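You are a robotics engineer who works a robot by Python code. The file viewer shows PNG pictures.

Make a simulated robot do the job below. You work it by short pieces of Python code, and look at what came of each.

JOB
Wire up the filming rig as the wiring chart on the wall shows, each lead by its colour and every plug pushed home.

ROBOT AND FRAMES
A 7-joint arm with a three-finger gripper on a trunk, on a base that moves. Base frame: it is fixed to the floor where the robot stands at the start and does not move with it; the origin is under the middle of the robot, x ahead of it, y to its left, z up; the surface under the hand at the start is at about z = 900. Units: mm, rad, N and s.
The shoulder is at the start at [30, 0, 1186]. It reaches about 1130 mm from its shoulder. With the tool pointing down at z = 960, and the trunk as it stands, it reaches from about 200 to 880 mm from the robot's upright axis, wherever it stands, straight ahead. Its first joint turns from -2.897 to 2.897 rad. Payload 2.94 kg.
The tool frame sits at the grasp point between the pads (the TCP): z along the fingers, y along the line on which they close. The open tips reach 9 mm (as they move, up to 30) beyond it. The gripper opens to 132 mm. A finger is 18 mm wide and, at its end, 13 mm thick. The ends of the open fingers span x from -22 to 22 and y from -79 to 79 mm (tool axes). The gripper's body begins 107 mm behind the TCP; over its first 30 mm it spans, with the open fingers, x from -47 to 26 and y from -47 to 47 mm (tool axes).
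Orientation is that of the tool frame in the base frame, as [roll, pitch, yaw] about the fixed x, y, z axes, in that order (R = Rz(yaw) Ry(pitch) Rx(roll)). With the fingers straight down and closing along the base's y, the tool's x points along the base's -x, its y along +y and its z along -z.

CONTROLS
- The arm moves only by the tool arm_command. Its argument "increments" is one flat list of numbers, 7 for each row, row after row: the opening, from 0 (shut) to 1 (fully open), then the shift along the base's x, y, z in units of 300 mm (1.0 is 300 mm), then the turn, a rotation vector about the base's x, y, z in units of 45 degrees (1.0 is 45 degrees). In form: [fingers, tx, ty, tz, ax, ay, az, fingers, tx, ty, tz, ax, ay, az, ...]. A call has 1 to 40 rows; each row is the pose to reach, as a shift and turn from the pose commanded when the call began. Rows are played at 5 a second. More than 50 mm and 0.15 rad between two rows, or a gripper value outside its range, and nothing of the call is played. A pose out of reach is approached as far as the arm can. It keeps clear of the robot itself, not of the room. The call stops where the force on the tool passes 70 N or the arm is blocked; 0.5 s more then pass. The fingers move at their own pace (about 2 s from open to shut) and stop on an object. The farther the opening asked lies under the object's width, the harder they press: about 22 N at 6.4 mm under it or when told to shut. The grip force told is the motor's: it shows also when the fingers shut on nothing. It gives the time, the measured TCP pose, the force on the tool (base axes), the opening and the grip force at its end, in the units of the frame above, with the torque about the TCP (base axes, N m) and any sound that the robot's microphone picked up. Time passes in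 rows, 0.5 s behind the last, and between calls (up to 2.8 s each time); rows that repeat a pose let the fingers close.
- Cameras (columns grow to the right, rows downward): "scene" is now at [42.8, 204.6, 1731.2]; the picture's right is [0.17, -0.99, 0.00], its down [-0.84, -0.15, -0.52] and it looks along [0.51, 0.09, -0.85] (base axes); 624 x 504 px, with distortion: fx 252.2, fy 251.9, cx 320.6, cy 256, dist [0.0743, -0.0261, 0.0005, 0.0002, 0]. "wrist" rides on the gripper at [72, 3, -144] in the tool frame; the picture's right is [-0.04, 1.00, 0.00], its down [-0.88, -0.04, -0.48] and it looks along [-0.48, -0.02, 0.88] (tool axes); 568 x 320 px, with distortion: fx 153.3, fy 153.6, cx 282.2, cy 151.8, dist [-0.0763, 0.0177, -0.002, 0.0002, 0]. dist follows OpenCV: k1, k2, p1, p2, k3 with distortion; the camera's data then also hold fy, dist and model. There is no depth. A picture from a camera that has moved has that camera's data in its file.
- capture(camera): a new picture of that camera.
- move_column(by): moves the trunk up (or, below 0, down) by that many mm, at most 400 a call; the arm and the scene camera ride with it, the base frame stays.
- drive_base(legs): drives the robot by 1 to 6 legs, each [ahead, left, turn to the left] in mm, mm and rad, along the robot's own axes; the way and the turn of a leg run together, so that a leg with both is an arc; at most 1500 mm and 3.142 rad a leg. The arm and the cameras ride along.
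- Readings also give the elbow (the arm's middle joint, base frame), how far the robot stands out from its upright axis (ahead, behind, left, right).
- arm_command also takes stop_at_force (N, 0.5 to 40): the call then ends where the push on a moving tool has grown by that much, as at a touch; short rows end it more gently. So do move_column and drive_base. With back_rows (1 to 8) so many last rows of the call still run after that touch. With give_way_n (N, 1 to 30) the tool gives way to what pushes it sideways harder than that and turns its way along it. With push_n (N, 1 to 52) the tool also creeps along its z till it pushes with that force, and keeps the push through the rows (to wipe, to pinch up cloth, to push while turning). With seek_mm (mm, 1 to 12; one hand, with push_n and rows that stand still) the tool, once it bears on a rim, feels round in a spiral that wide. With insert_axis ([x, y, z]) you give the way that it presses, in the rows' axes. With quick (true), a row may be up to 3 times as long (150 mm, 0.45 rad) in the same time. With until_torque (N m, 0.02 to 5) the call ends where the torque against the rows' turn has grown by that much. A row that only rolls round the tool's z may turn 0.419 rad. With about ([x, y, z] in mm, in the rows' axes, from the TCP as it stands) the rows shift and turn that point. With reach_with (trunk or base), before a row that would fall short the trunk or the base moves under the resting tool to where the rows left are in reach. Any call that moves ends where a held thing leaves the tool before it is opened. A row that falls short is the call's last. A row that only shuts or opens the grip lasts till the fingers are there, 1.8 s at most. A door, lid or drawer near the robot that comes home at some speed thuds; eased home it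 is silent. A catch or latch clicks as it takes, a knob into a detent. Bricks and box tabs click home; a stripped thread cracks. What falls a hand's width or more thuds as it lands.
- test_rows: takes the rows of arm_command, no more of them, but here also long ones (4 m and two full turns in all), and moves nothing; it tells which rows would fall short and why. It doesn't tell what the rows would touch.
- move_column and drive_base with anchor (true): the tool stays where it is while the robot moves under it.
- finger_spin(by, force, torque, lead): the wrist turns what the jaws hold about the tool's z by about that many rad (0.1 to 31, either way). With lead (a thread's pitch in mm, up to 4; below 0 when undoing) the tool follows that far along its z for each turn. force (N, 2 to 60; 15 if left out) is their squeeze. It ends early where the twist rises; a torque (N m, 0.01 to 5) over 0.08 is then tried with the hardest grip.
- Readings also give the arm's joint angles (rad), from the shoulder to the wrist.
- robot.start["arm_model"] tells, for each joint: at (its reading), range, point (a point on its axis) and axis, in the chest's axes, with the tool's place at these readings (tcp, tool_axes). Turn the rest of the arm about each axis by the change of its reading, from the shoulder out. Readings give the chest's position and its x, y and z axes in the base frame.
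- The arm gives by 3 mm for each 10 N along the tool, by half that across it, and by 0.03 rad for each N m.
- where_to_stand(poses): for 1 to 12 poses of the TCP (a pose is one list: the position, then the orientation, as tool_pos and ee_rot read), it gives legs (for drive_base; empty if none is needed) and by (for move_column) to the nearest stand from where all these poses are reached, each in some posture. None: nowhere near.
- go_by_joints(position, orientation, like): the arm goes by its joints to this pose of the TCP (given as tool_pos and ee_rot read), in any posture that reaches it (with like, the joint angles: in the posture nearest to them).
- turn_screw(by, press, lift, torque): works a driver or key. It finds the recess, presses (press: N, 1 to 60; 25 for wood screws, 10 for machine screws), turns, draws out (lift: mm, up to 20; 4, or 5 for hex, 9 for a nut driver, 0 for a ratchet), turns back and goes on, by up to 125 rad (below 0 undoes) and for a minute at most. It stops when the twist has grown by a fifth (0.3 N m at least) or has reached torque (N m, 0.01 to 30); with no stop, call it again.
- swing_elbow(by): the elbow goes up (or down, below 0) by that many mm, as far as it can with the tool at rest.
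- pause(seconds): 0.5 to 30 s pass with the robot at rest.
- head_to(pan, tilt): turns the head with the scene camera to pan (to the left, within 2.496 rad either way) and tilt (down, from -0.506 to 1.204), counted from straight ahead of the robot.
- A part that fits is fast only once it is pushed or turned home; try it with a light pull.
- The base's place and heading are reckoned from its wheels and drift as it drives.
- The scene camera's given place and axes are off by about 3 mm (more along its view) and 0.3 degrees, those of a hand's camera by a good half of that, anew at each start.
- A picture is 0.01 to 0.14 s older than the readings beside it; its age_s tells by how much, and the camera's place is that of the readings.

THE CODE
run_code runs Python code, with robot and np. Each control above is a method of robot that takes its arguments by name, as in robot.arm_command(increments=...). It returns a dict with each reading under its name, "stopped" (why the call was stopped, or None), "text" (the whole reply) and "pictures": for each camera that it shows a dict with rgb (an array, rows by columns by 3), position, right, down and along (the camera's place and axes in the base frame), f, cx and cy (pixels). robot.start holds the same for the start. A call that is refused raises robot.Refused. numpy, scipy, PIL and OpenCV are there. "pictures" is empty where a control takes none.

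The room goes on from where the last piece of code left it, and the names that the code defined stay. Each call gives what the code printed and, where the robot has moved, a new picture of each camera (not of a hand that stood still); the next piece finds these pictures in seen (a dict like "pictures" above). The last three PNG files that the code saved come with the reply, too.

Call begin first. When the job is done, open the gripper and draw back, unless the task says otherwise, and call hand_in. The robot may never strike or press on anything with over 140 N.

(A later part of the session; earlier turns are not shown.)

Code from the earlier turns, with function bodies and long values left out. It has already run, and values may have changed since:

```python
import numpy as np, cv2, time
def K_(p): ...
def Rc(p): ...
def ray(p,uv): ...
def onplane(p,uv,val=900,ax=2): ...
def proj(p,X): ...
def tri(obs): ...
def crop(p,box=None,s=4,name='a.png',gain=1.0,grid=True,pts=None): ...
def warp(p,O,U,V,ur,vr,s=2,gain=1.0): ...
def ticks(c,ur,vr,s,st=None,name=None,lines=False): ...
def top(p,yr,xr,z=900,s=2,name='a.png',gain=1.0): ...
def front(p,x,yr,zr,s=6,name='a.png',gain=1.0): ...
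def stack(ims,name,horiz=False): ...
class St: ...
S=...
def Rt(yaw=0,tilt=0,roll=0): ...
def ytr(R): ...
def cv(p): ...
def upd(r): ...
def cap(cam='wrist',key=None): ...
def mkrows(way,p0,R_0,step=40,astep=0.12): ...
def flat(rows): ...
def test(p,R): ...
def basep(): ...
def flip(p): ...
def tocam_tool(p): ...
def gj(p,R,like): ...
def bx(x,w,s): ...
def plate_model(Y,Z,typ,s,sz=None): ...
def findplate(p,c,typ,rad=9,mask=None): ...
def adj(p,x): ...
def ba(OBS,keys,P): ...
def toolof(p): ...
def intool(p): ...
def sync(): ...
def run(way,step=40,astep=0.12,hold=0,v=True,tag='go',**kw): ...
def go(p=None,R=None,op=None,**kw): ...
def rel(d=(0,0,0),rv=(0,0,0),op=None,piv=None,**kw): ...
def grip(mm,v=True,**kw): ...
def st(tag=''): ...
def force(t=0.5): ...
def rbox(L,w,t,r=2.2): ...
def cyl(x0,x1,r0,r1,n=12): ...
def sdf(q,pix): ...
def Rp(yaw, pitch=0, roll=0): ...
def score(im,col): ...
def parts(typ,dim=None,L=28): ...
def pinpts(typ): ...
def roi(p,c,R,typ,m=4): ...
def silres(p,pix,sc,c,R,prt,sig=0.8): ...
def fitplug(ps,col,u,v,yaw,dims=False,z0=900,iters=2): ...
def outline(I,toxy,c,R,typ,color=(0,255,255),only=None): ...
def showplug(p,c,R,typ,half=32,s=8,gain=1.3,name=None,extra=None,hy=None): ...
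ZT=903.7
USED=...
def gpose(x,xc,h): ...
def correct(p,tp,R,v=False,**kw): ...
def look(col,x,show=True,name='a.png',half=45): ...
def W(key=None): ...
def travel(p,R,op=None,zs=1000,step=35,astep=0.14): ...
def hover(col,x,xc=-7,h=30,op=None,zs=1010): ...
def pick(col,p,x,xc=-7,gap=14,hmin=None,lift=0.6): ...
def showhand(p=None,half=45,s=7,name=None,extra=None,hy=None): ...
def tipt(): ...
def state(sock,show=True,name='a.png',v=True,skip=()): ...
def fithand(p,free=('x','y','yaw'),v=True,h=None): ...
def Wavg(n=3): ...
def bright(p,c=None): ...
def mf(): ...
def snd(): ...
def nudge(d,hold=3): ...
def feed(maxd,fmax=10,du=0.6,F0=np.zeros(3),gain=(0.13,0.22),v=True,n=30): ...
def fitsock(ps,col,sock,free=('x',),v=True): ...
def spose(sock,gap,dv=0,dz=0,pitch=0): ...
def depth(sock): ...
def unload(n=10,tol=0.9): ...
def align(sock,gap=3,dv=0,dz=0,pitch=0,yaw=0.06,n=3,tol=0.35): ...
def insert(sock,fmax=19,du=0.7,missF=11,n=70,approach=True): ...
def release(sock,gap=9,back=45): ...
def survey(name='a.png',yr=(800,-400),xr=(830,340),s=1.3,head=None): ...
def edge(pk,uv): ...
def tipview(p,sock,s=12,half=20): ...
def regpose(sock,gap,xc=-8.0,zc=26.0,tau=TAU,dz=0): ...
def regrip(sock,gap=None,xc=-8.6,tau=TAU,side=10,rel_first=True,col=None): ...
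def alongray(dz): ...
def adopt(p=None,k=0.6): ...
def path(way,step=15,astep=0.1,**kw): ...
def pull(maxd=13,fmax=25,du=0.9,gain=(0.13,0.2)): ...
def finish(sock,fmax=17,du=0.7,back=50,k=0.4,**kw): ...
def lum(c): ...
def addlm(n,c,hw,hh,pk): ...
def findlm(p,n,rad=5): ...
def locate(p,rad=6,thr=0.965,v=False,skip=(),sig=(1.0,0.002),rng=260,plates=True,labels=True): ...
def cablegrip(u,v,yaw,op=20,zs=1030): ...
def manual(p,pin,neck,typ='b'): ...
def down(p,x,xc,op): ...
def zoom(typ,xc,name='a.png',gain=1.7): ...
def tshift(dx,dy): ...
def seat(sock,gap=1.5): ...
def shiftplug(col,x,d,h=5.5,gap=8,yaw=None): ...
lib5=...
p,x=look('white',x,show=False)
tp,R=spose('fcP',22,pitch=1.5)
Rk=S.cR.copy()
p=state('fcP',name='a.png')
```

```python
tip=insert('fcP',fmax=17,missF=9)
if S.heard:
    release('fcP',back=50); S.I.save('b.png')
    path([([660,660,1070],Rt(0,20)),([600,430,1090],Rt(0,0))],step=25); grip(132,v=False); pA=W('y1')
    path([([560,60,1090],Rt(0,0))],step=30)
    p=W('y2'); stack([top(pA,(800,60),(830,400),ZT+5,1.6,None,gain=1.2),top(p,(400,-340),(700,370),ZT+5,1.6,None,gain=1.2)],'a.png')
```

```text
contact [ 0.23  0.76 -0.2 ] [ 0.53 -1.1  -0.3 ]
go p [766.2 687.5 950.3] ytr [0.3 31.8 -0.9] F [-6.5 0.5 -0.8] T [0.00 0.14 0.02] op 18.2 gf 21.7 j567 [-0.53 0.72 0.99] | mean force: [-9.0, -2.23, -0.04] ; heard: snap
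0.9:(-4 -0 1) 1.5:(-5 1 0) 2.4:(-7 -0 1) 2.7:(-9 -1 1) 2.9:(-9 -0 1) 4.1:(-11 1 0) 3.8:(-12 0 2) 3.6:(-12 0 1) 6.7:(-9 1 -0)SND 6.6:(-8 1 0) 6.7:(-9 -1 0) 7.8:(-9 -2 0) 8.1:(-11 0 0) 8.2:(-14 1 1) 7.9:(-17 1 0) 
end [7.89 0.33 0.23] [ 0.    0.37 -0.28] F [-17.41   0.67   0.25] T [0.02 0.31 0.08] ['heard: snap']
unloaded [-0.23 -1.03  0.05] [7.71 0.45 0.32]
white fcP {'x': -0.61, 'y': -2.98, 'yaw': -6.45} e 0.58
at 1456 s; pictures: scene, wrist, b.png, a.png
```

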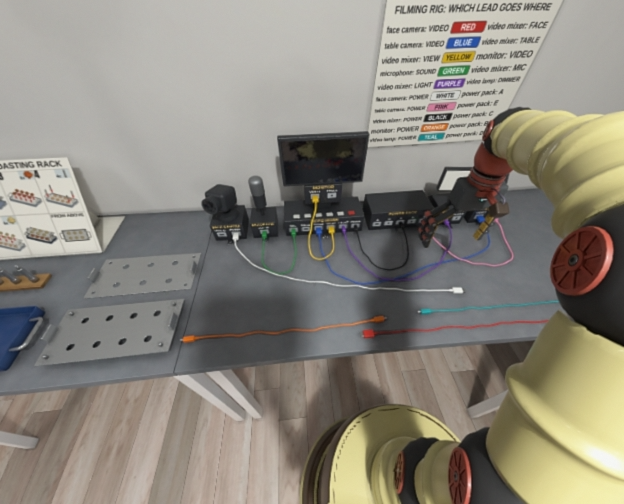

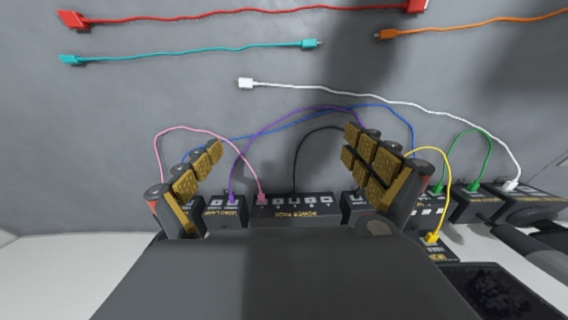

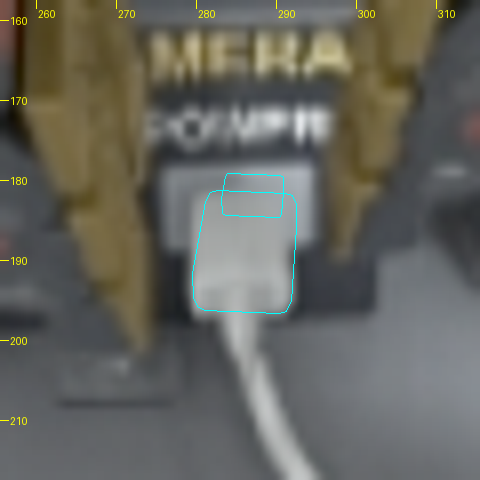

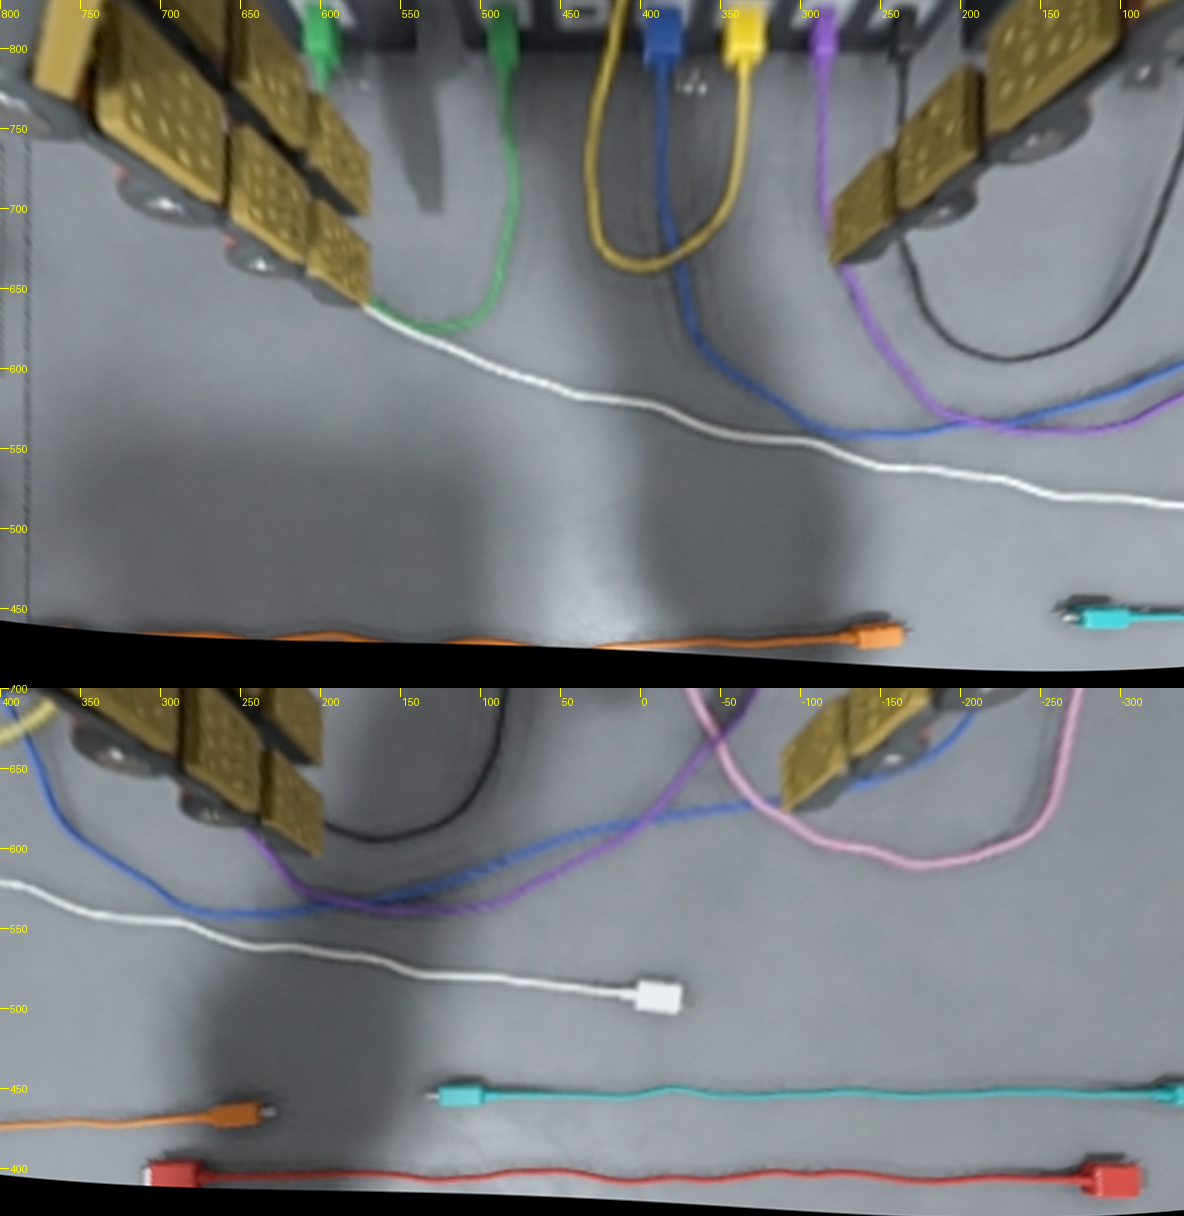

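```python
x,e=fitplug(p,'white',507,-12,-94,iters=3); print(x,e)
p,x=hover('white',x,xc=-10.4,zs=1040)
if pick('white',p,x,xc=-10.4,gap=12):
    tp,R=spose('A',10)
    if path([(S.cp+[3,3,45],S.cR),([600,90,1040],Rt(-45)),([720,165,1005],Rt(0)),(tp+[-10,0,10],R),(tp,R)],step=15):
        finish('A',k=0)
```

```text
[506.38 -11.76 -96.74] 0.23514078559417786
plug [503.72 -10.69 -98.13] e 0.70 in tool [-10.74  -5.74  50.88] dyaw -1.6
plug [505.81  -9.98 -98.16] e 0.79 in tool [-8.61  2.18 34.59] dyaw 0.1
touch at h 0.8
plug [505.32 -14.01 -99.63] e 0.76 in tool [-14.24   0.5   22.13] dyaw -1.3
plug [506.53 -10.28 -97.29] e 0.71 in tool [-5.31  0.27 22.55] dyaw 1.0
plug [505.08 -12.46 -98.57] e 0.73 in tool [-13.25   0.18  22.68] dyaw -0.3
grip p [506.7 -0.7 930.4] ytr [-98.3 -0.2 0.3] F [0.2 0.4 -0.5] T [-0.01 -0.01 -0.02] op 18.2 gf 22.3 j567 [0.01 0.91 1.14] | mean force: [-0.08, 0.14, 0.08]
in hand [-13.71  -0.3   23.61]
hand fit {'x': np.float64(5.42), 'y': np.float64(-1.02), 'yaw': np.float64(-2.76)} e 0.83
adopt [-0. -0.]
aligned [-3.27  1.16 -0.15] [-0.09 -0.23  0.16]
tip-socket [-3.27  1.16 -0.15] yaw/pitch/roll [-0.09 -0.23  0.16]
hand fit {'x': np.float64(-2.75), 'y': np.float64(0.12), 'yaw': np.float64(-2.88)} e 0.50
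contact [ 3.53  0.87 -0.31] [ 0.42 -0.46 -0.49]
go p [775.4 170.1 957.1] ytr [0.0 -0.9 0.2] F [-7.4 -1.2 -0.4] T [-0.04 0.21 -0.03] op 18.2 gf 21.7 j567 [0.00 1.21 -0.14] | mean force: [-7.89, -3.24, -0.48] ; heard: snap
3.6:(-2 2 -1) 4.0:(-5 0 -1) 5.2:(-7 0 2) 5.6:(-9 1 1) 6.2:(-11 -1 2) 6.2:(-11 -1 2) 6.4:(-12 -1 0) 9.2:(-9 -1 -0)SND 9.2:(-9 1 -0) 10.2:(-9 -1 -0) 10.2:(-10 -1 -0) 10.4:(-12 1 -0) 10.4:(-15 1 0) 10.4:(-16 1 1) 10.4:(-19 -0 1) 
end [10.43  0.85 -0.58] [ 0.01 -1.38  0.17] F [-18.6   -0.01   1.01] T [-0.01  0.36  0.09] ['heard: snap']
unloaded [ 3.08  1.04 -1.75] [10.32  0.86 -0.37]
white A {'x': -1.69, 'y': 0.34, 'yaw': -0.43} e 0.50
at 1515 s; pictures: scene, wrist, a.png, b.png
```

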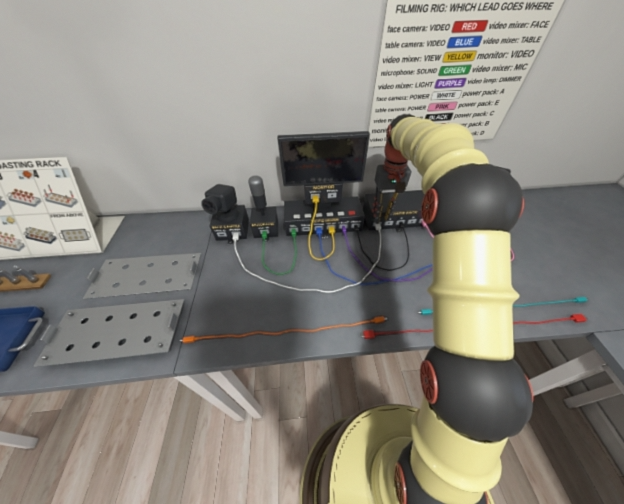

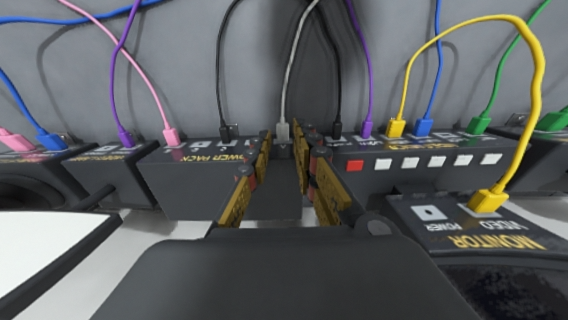

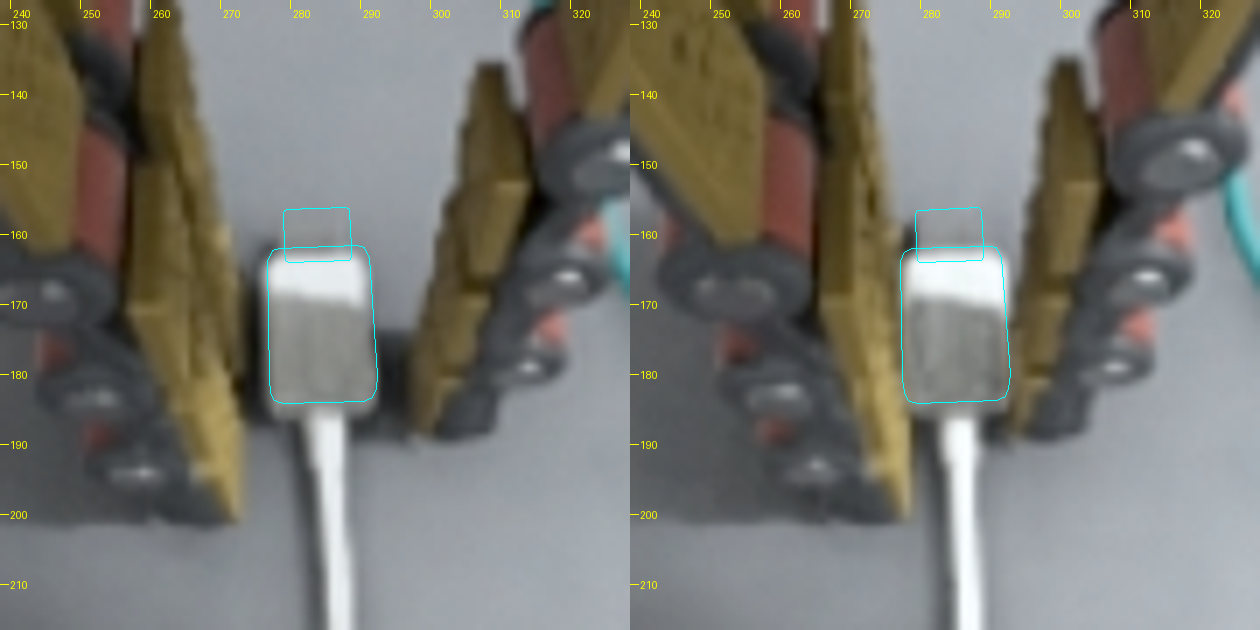

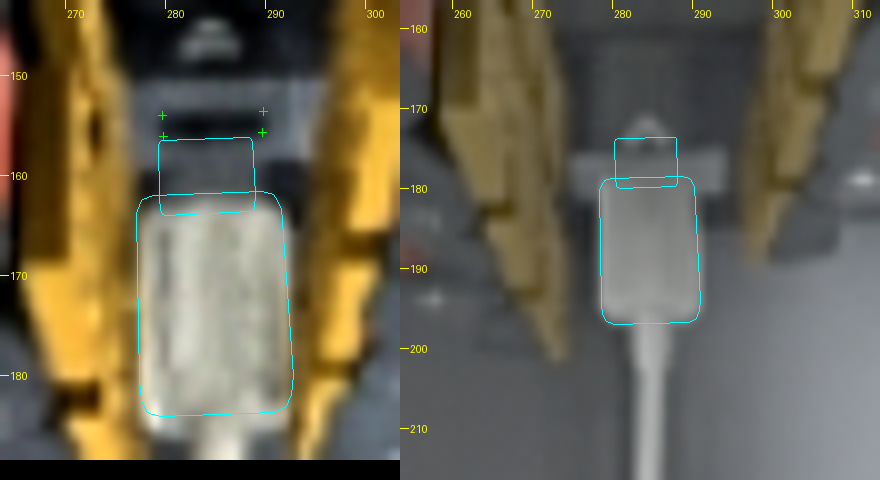

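```python
S.maskpin=False
path([([730,160,1060],Rt(0)),([560,-100,1090],Rt(-40))],step=30,astep=0.13)
p,x=hover('teal',np.array([445.5,-348,-90.]),xc=-10.3,zs=1060)
if pick('teal',p,x,xc=-10.3,gap=12):
    tp,R=spose('Dd',10)
    if path([(S.cp+[3,5,50],S.cR),([510,-200,1090],Rt(-65)),([620,0,1090],Rt(-15)),([720,37,1010],Rt(0)),(tp+[-10,0,10],R),(tp,R)],step=16):
        adopt(k=0.4); align('Dd',3); p=state('Dd',show=False); fithand(p); tipview(p,'Dd').save('b.png')
```

```text
plug [ 445.77 -342.36  -89.78] e 0.26 in tool [-4.72 -0.95 49.75] dyaw -0.3
plug [ 445.42 -340.84  -89.87] e 0.32 in tool [-10.51   0.22  33.68] dyaw 0.0
touch at h 0.7
plug [ 445.26 -341.98  -89.49] e 0.36 in tool [-10.98   0.17  21.23] dyaw 0.4
plug [ 445.53 -341.16  -89.62] e 0.33 in tool [-9.4  -0.92 20.91] dyaw 0.3
grip p [444.6 -333.1 931.2] ytr [-89.9 -0.5 -0.0] F [-0.2 -1.0 -0.5] T [-0.02 -0.02 0.02] op 13.1 gf 22.2 j567 [0.00 1.16 0.53] | mean force: [-0.04, 0.05, 0.03]
in hand [-9.97 -0.3  22.09]
hand fit {'x': np.float64(-0.23), 'y': np.float64(-0.5), 'yaw': np.float64(-0.76)} e 0.41
adopt [-0.16 -0.93]
aligned [-2.97  0.04  0.17] [ 0.12 -0.02  0.14]
loc lampP t_vl l_POWER l_A l_B l_dim l_lampP shift [-0.2  0.3  0.3] [ 0.01 -0.07  0.04] chi 0.52
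tip-socket [-2.97  0.05  0.17] yaw/pitch/roll [ 0.12 -0.02  0.13]
hand fit {'x': np.float64(0.48), 'y': np.float64(-0.21), 'yaw': np.float64(-0.99)} e 0.33
at 1541 s; pictures: scene, wrist, a.png, b.png
```

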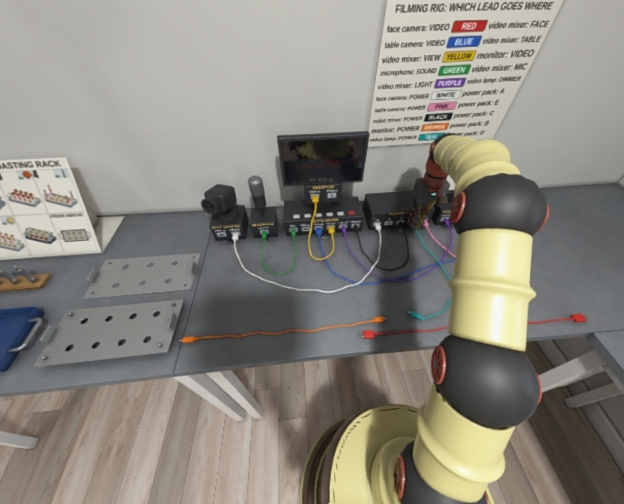

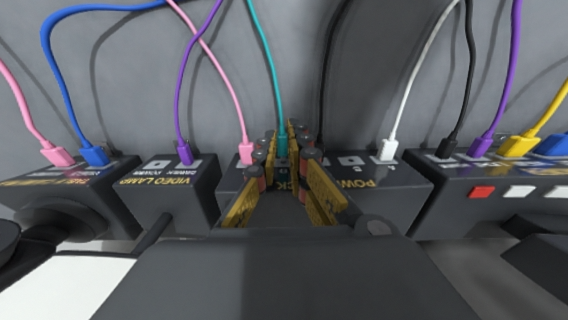

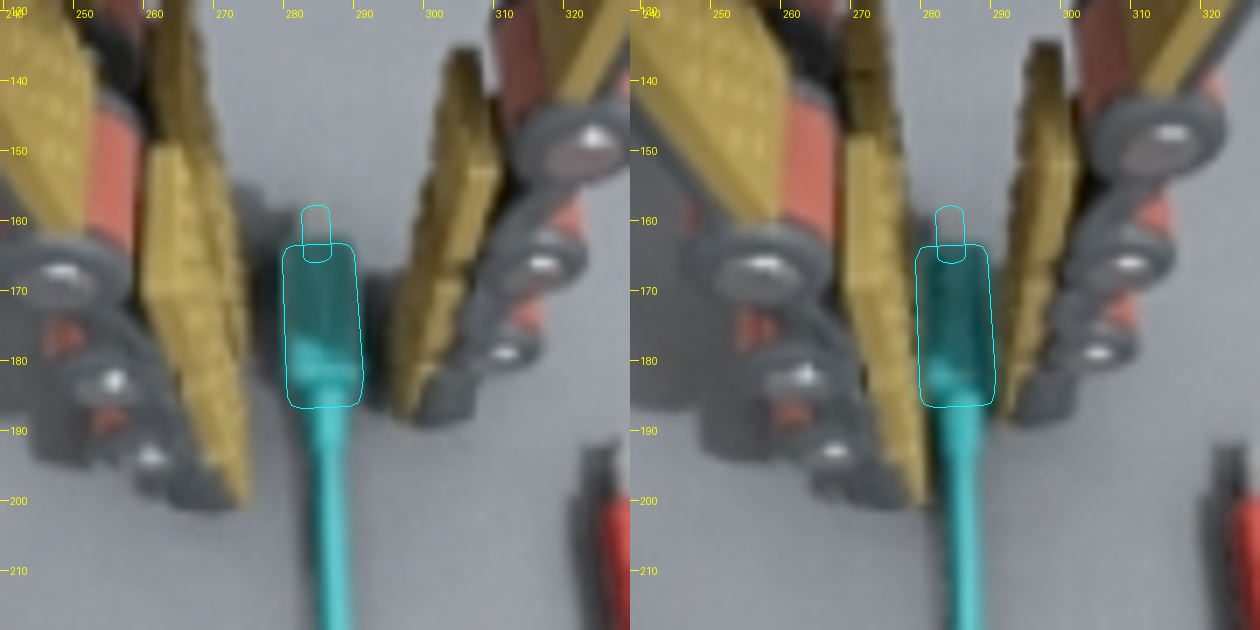

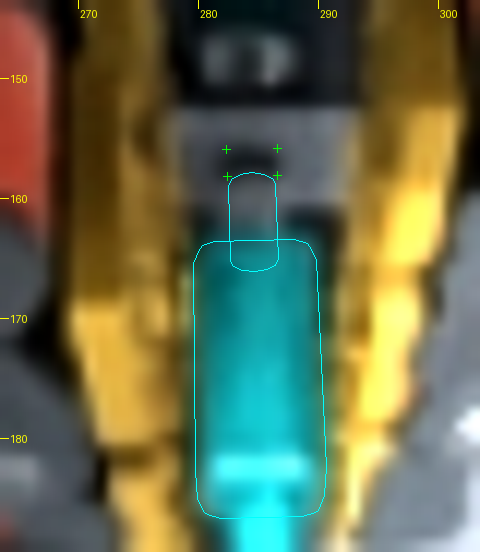

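```python
tip=insert('Dd',fmax=15,missF=9)
if S.heard and regrip('Dd',gap=1.0,xc=-8.4,side=9):
    I1=S.I
    if pull():
        USED.discard('Dd'); tp,R=spose('lampP',22,pitch=1.5); Rk=S.cR.copy()
        if path([(S.cp+[-25,0,20],Rk),([705,10,1030],Rk),([700,-134,1030],R),(tp+[-20,0,18],R)],step=14) and path([(tp,R)],step=5,stop_at_force=5):
            align('lampP',3,pitch=1.5)
    p=state('lampP',name=None); fithand(p); stack([I1,S.I],'a.png',True)
```

```text
contact [-0.61  0.1   0.37] [-0.47 -1.38  2.59]
go p [777.7 38.5 956.2] ytr [1.1 -0.6 0.2] F [-8.1 0.1 -0.8] T [0.02 0.25 0.01] op 13.1 gf 22.5 j567 [0.00 1.26 -0.34] | mean force: [-8.84, -1.85, -1.24] ; heard: snap
-0.1:(-2 0 -0) 0.8:(-3 -0 -1) 1.8:(-5 0 0) 2.7:(-8 1 2) 2.8:(-9 1 1) 3.3:(-10 1 -1) 3.5:(-11 -1 -0) 3.6:(-11 -1 -0) 5.9:(-10 -1 1) 6.5:(-9 1 -1)SND 7.3:(-9 -1 -1) 7.9:(-10 -1 0) 7.9:(-12 0 1) 7.9:(-15 2 1) 7.9:(-17 2 3) 
end [7.94 0.11 0.55] [ 0.02 -0.88  0.2 ] F [-17.44   2.02   2.6 ] T [ 0.05  0.31 -0.01] ['heard: snap']
teal Dd {'x': -2.28, 'y': 0.24, 'yaw': 0.53} e 0.24
gap used 1.0
grip p [767.7 38.3 951.5] ytr [0.0 31.9 -0.3] F [-1.2 -0.7 -0.1] T [0.01 -0.01 -0.03] op 13.3 gf 21.5 j567 [0.45 0.49 -0.75] | mean force: [-0.03, -0.3, 0.26]
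in hand [-8.18 -0.88 25.16] F [-0.09 -0.73  0.05]
hand fit {'x': np.float64(0.94), 'y': np.float64(0.08), 'yaw': np.float64(-1.75)} e 0.39
go p [759.1 38.6 949.8] ytr [0.1 32.0 -0.3] F [-1.7 1.5 0.0] T [0.03 0.02 -0.01] op 13.3 gf 22.2 j567 [0.46 0.49 -0.77] | mean force: [0.94, 1.03, 0.21] ; heard: pop
peak 9.0 end [-0.16  0.21  0.17] ['heard: pop']
aligned [-2.62 -0.04  0.2 ] [ 0.18  1.51 -0.02]
loc t_pp l_C l_Dd l_E l_tcP shift [-0.7 -0.2 -0.3] [-0.02 -0.05 -0.01] chi 0.54
tip-socket [-2.61 -0.04  0.19] yaw/pitch/roll [ 0.18  1.51 -0.02]
hand fit {'x': np.float64(0.65), 'y': np.float64(0.13), 'yaw': np.float64(-1.51)} e 0.40
at 1601 s; pictures: scene, wrist, a.png
```

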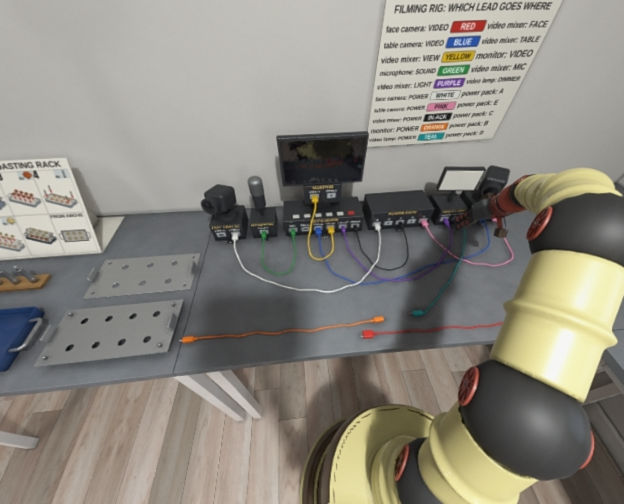

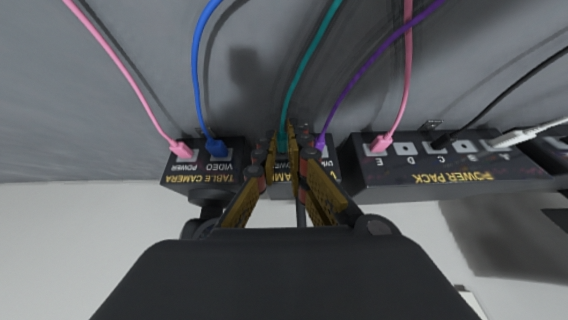

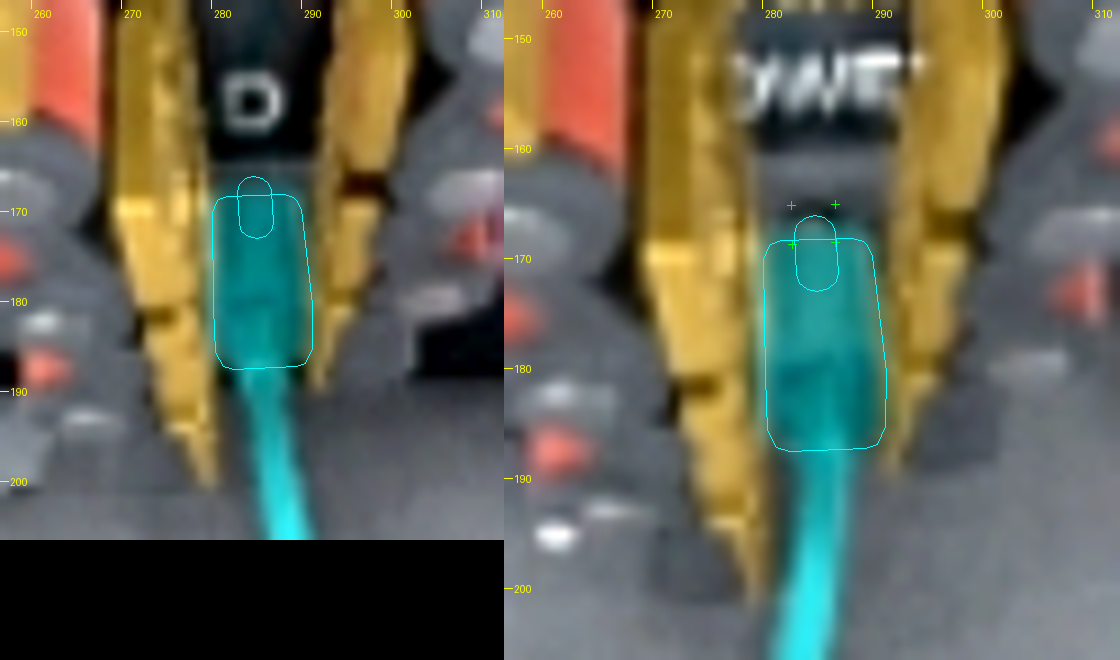

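```python
tip=insert('lampP',fmax=17,missF=9)
if S.heard:
    release('lampP',back=50); I1=S.I
    path([([660,-110,1070],Rt(0,20)),([490,170,1050],Rt(0,0))],step=25); grip(132,v=False)
    p=W('y2'); stack([top(p,(400,-100),(620,340),ZT+5,2.3,None,gain=1.2),I1],'a.png',True)
```

```text
contact [ 1.34 -0.08 -0.06] [-0.36 -0.72 -0.55]
go p [766.1 -133.2 950.7] ytr [-0.1 31.3 -0.2] F [-8.9 0.2 0.8] T [0.01 0.11 0.04] op 13.3 gf 21.7 j567 [0.50 0.69 -0.96] | mean force: [-8.61, -2.76, 0.35] ; heard: snap
1.3:(-3 -1 0) 1.8:(-5 -1 1) 2.4:(-6 0 1) 2.9:(-8 0 1) 3.1:(-8 0 1) 3.7:(-10 1 1) 4.4:(-12 1 1) 6.7:(-8 -2 -1) 7.5:(-9 -0 0)SND 8.3:(-9 1 1) 8.3:(-11 1 1) 8.2:(-12 1 -1) 8.2:(-13 1 0) 8.3:(-14 -1 -1) 8.3:(-17 1 1) 
end [ 8.34 -0.31 -0.2 ] [0.16 0.69 0.18] F [-17.26   0.72   0.87] T [0.   0.18 0.07] ['heard: snap']
unloaded [ 2.31 -0.8  -0.43] [ 8.3  -0.19 -0.15]
teal lampP {'x': -2.87, 'y': -0.01, 'yaw': -1.2} e 0.25
at 1642 s; pictures: scene, wrist, a.png
```

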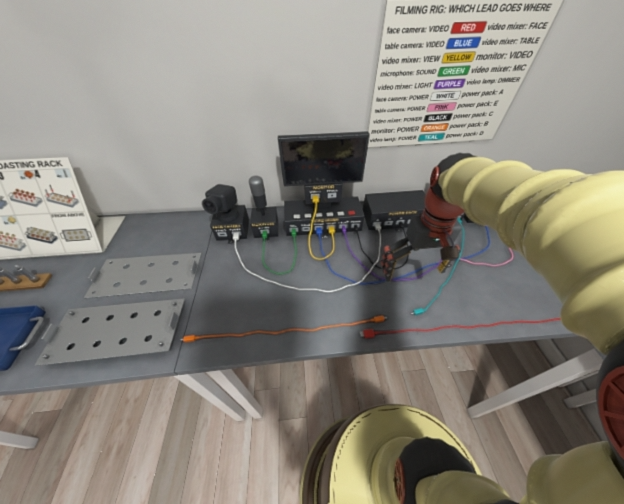

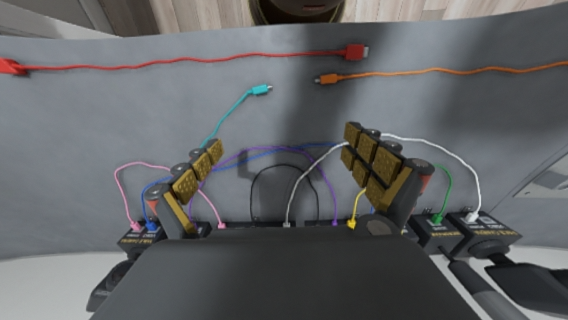

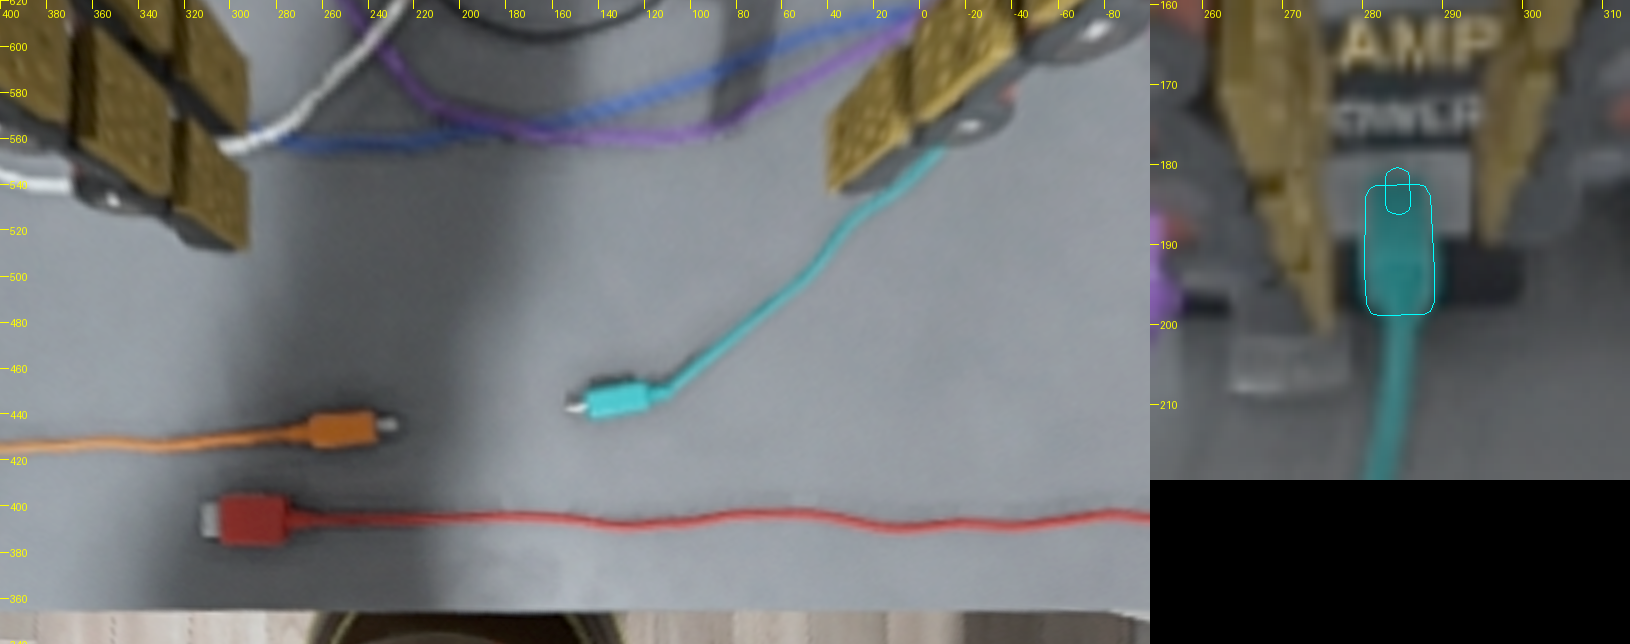

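```python
x,e=fitplug(p,'teal',446,131,99,iters=3); print(x,e)
p,x=hover('teal',x,xc=-10.6,zs=1020)
if pick('teal',p,x,xc=-10.6,gap=12):
    tp,R=spose('Dd',10)
    if path([(S.cp+[3,-3,45],S.cR),([560,90,1040],Rt(55)),([715,40,1010],Rt(3)),(tp+[-10,0,10],R),(tp,R)],step=15):
        finish('Dd',k=0.4)
```

```text
[446.59 131.57  99.52] 0.19413705705709544
plug [445.23 132.8   99.47] e 0.17 in tool [-12.88   0.49  49.34] dyaw -0.1
plug [446.27 132.85  99.42] e 0.18 in tool [-10.86  -0.68  34.68] dyaw -0.1
touch at h 1.2
plug [446.75 133.91  99.84] e 0.21 in tool [-11.62  -1.15  21.05] dyaw 0.2
plug [446.09 133.73 100.08] e 0.22 in tool [-9.16  0.11 20.25] dyaw 0.5
plug [447.38 135.28  99.87] e 0.21 in tool [-10.55   0.01  21.77] dyaw 0.3
grip p [446.4 124.8 930.4] ytr [99.1 -0.1 -0.3] F [-0.6 -0.3 -0.7] T [-0.00 -0.01 0.03] op 13.3 gf 22.1 j567 [0.00 0.86 -2.11] | mean force: [-0.03, -0.01, -0.03]
in hand [-11.02  -0.3   22.74]
hand fit {'x': np.float64(-0.69), 'y': np.float64(-0.08), 'yaw': np.float64(-2.62)} e 0.32
adopt [-0.16 -0.69]
aligned [-2.91 -0.27  0.3 ] [ 0.21  0.04 -0.12]
tip-socket [-2.92 -0.27  0.31] yaw/pitch/roll [ 0.21  0.04 -0.12]
hand fit {'x': np.float64(0.26), 'y': np.float64(-0.18), 'yaw': np.float64(-0.78)} e 0.32
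contact [-0.18  0.18  0.11] [-0.17 -0.38 -2.4 ]
go p [777.3 38.3 955.5] ytr [1.0 -0.4 -0.0] F [-8.4 0.4 0.0] T [0.01 0.21 0.00] op 13.3 gf 22.3 j567 [-0.00 1.26 -0.34] | mean force: [-8.72, -2.51, -0.26] ; heard: snap
0.7:(-2 -0 -0) 2.0:(-4 1 -1) 3.1:(-6 -0 1) 3.5:(-7 -0 0) 4.1:(-9 0 1) 4.2:(-9 0 1) 4.4:(-9 0 1) 4.9:(-12 1 0) 5.0:(-12 0 1) 7.6:(-9 0 -0)SND 7.6:(-9 1 -1) 8.6:(-9 0 -1) 8.8:(-13 1 -1) 8.8:(-13 1 -0) 8.8:(-16 -1 -0) 8.8:(-17 -1 2) 8.8:(-20 -1 3) 
end [ 8.85  0.1  -0.1 ] [ 0.09 -0.93 -0.08] F [-19.86  -0.86   2.87] T [-0.02  0.35 -0.08] ['heard: snap']
unloaded [ 2.2   0.62 -0.51] [ 8.89 -0.06 -0.1 ]
teal Dd {'x': -1.26, 'y': 0.18, 'yaw': 0.84} e 0.19
at 1701 s; pictures: scene, wrist, a.png, b.png
```

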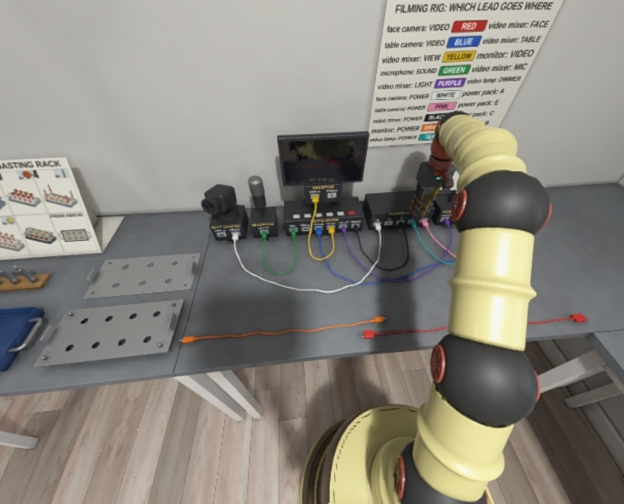

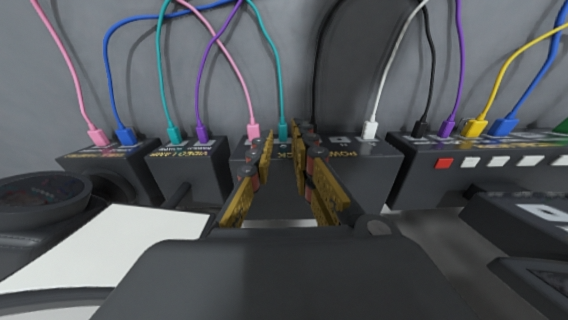

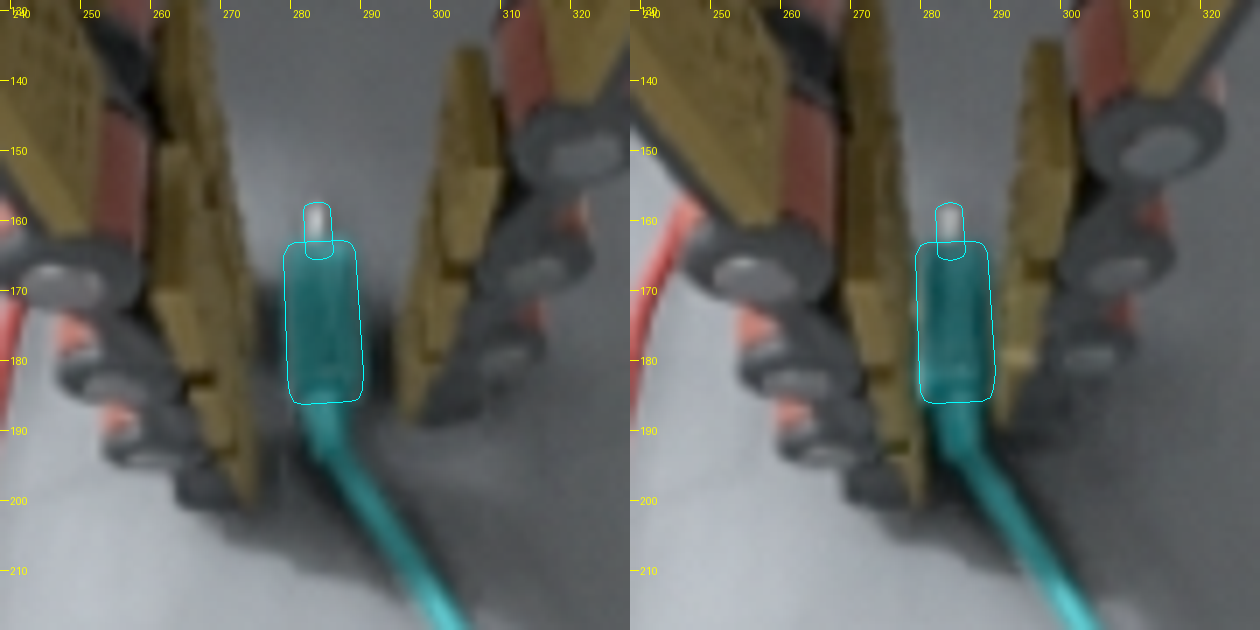

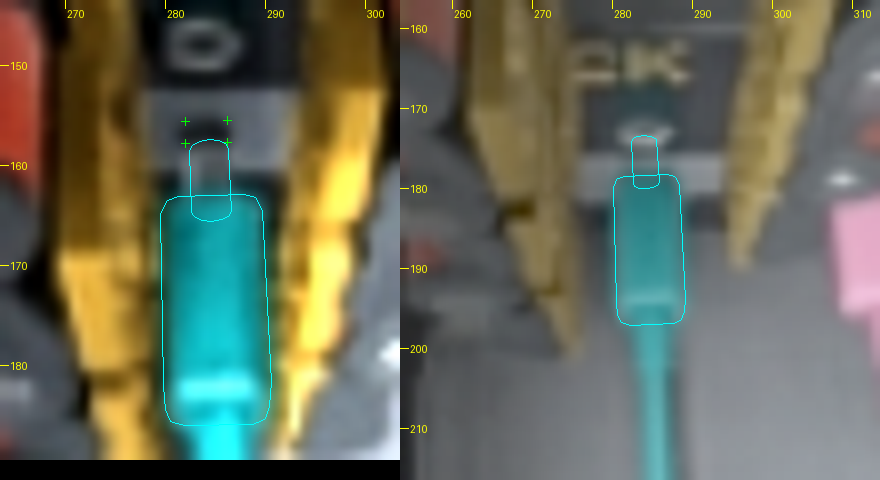

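```python
path([([720,40,1070],Rt(0)),([520,400,1100],Rt(45))],step=30,astep=0.13)
p,x=hover('orange',np.array([429,772,91.5]),xc=-10.3,zs=1060)
if pick('orange',p,x,xc=-10.3,gap=12):
    tp,R=spose('B',10)
    if path([(S.cp+[3,-5,50],S.cR),([540,600,1090],Rt(65)),([600,330,1110],Rt(25)),([640,150,1080],Rt(5)),([725,125,1010],Rt(0)),(tp+[-10,0,10],R),(tp,R)],step=16):
        adopt(k=0.3); align('B',3); p=state('B',show=False); fithand(p); tipview(p,'B').save('b.png')
```

```text
plug [429.63 771.58  90.78] e 0.19 in tool [-9.55 -2.12 50.63] dyaw -0.6
plug [430.78 771.56  91.64] e 0.17 in tool [-9.95  0.11 34.45] dyaw 0.7
touch at h -0.8
plug [430.66 771.02  91.72] e 0.22 in tool [-11.12   0.31  19.57] dyaw 0.3
plug [429.74 770.8   91.69] e 0.22 in tool [-10.22   0.37  20.21] dyaw 0.4
plug [430.13 771.44  91.39] e 0.24 in tool [-10.4   -1.08  20.93] dyaw -0.0
grip p [429.4 763.1 930.8] ytr [91.5 -0.4 -0.1] F [-0.8 -0.1 0.4] T [0.02 0.04 0.02] op 13.2 gf 21.4 j567 [-0.01 1.02 -0.62] | mean force: [0.01, 0.2, 0.0]
in hand [-10.97  -0.3   22.11]
hand fit {'x': np.float64(-0.85), 'y': np.float64(-0.32), 'yaw': np.float64(-0.01)} e 0.29
adopt [-0.04  0.18]
aligned [-2.92  0.28  0.  ] [-0.05 -0.   -0.04]
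loc l_VIEW l_LIGHT l_POWER l_Dd l_E l_dim shift [-0.8 -0.6  0.6] [-0.01 -0.02  0.01] chi 0.70
tip-socket [-2.91  0.29 -0.  ] yaw/pitch/roll [-0.05 -0.   -0.04]
hand fit {'x': np.float64(-0.98), 'y': np.float64(0.02), 'yaw': np.float64(1.02)} e 0.26
at 1735 s; pictures: scene, wrist, a.png, b.png
```

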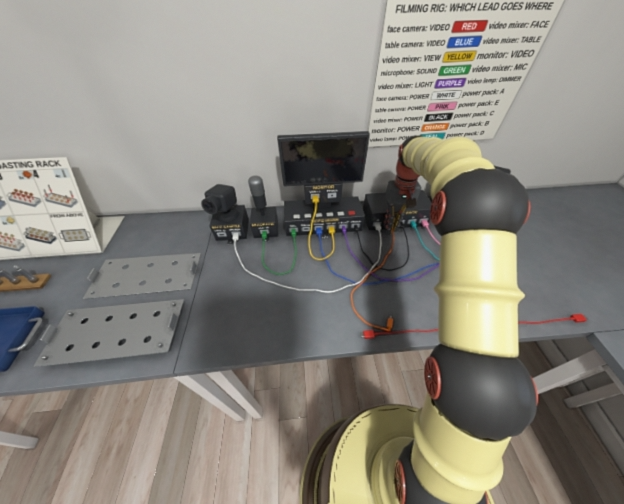

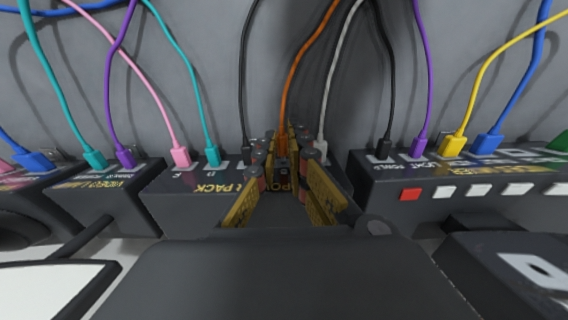

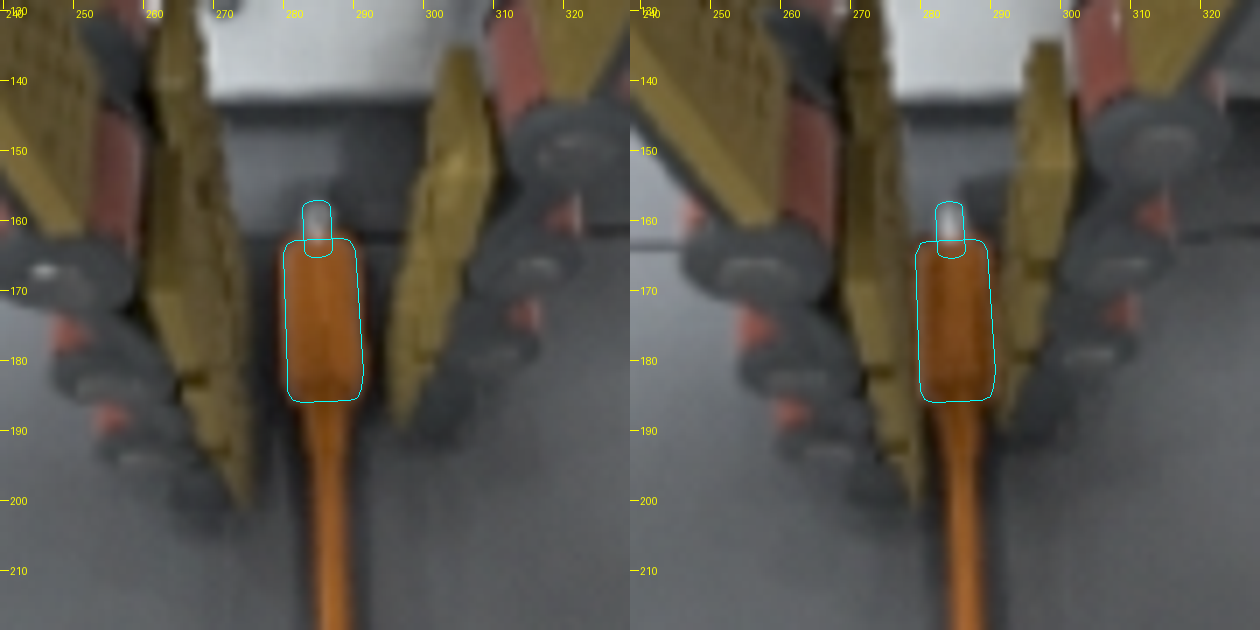

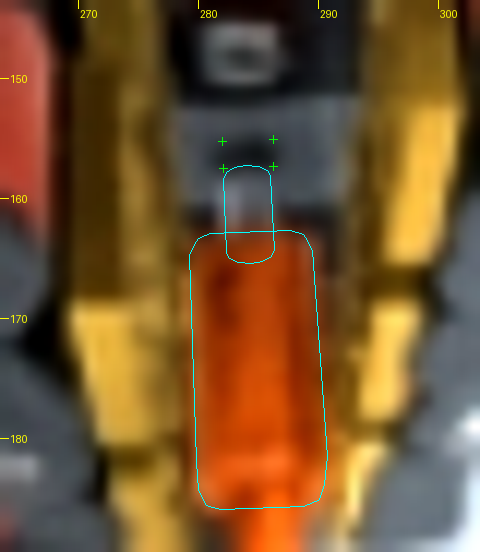

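```python
tip=insert('B',fmax=15,missF=9)
if S.heard and regrip('B',gap=1.0,xc=-8.4,side=9):
    I1=S.I
    if pull():
        USED.discard('B'); tp,R=spose('monP',14,pitch=1.5); Rk=S.cR.copy()
        if path([(S.cp+[-25,0,25],Rk),([725,160,1060],Rk),([740,320,1075],R),(tp+[-25,0,8],R)],step=14) and path([(tp,R)],step=5,stop_at_force=5):
            align('monP',3,pitch=1.5)
    p=state('monP',name=None); fithand(p); stack([I1,S.I],'a.png',True)
```

```text
contact [-0.07  0.42 -0.05] [ 0.02 -0.19 -0.76]
go p [777.9 125.6 955.7] ytr [-0.1 -0.4 -0.1] F [-9.6 1.3 0.8] T [0.01 0.16 0.03] op 13.2 gf 21.8 j567 [-0.00 1.22 -0.20] | mean force: [-8.77, -1.82, 0.59] ; heard: snap
0.5:(-2 1 -1) 1.5:(-3 1 -0) 2.4:(-5 -1 0) 2.6:(-5 0 -0) 3.3:(-7 1 -0) 4.4:(-11 1 1) 6.6:(-10 0 1) 6.6:(-7 0 -0) 8.3:(-9 1 1)SND 8.5:(-9 1 -2) 8.5:(-10 1 1) 8.5:(-11 1 1) 8.5:(-13 2 1) 8.6:(-14 -0 1) 8.5:(-16 -1 -0) 
end [8.52 0.46 0.12] [-0.   -0.98 -0.04] F [-16.13  -0.7   -0.05] T [0.01 0.32 0.05] ['heard: snap']
orange B {'x': -2.84, 'y': 0.04, 'yaw': -0.94} e 0.24
gap used 1.0
grip p [766.3 126.1 950.6] ytr [0.1 32.2 0.0] F [-0.2 1.1 -0.1] T [0.01 -0.00 -0.01] op 13.3 gf 21.5 j567 [0.35 0.42 -0.54] | mean force: [-0.01, 0.15, -0.02]
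in hand [-8.63 -0.41 26.51] F [-0.8   0.66 -0.01]
hand fit {'x': np.float64(-0.2), 'y': np.float64(0.03), 'yaw': np.float64(0.69)} e 0.29
go p [758.1 125.1 952.3] ytr [0.0 32.1 -0.0] F [-1.3 0.7 -0.1] T [-0.00 0.02 0.01] op 13.3 gf 21.5 j567 [0.36 0.41 -0.56] | mean force: [-0.52, 0.11, 0.52] ; heard: pop
peak 9.3 end [-0.35 -0.19 -0.06] ['heard: pop']
aligned [-2.99  0.22 -0.06] [ 0.47  1.2  -0.12]
loc FACE B l_MIC l_TABLE l_POWER l_A l_B shift [-0.9 -0.1  0.5] [-0.01  0.02 -0.04] chi 0.85
tip-socket [-3.    0.22 -0.05] yaw/pitch/roll [ 0.47  1.2  -0.11]
hand fit {'x': np.float64(-0.36), 'y': np.float64(0.2), 'yaw': np.float64(1.42)} e 0.28
at 1798 s; pictures: scene, wrist, a.png
```

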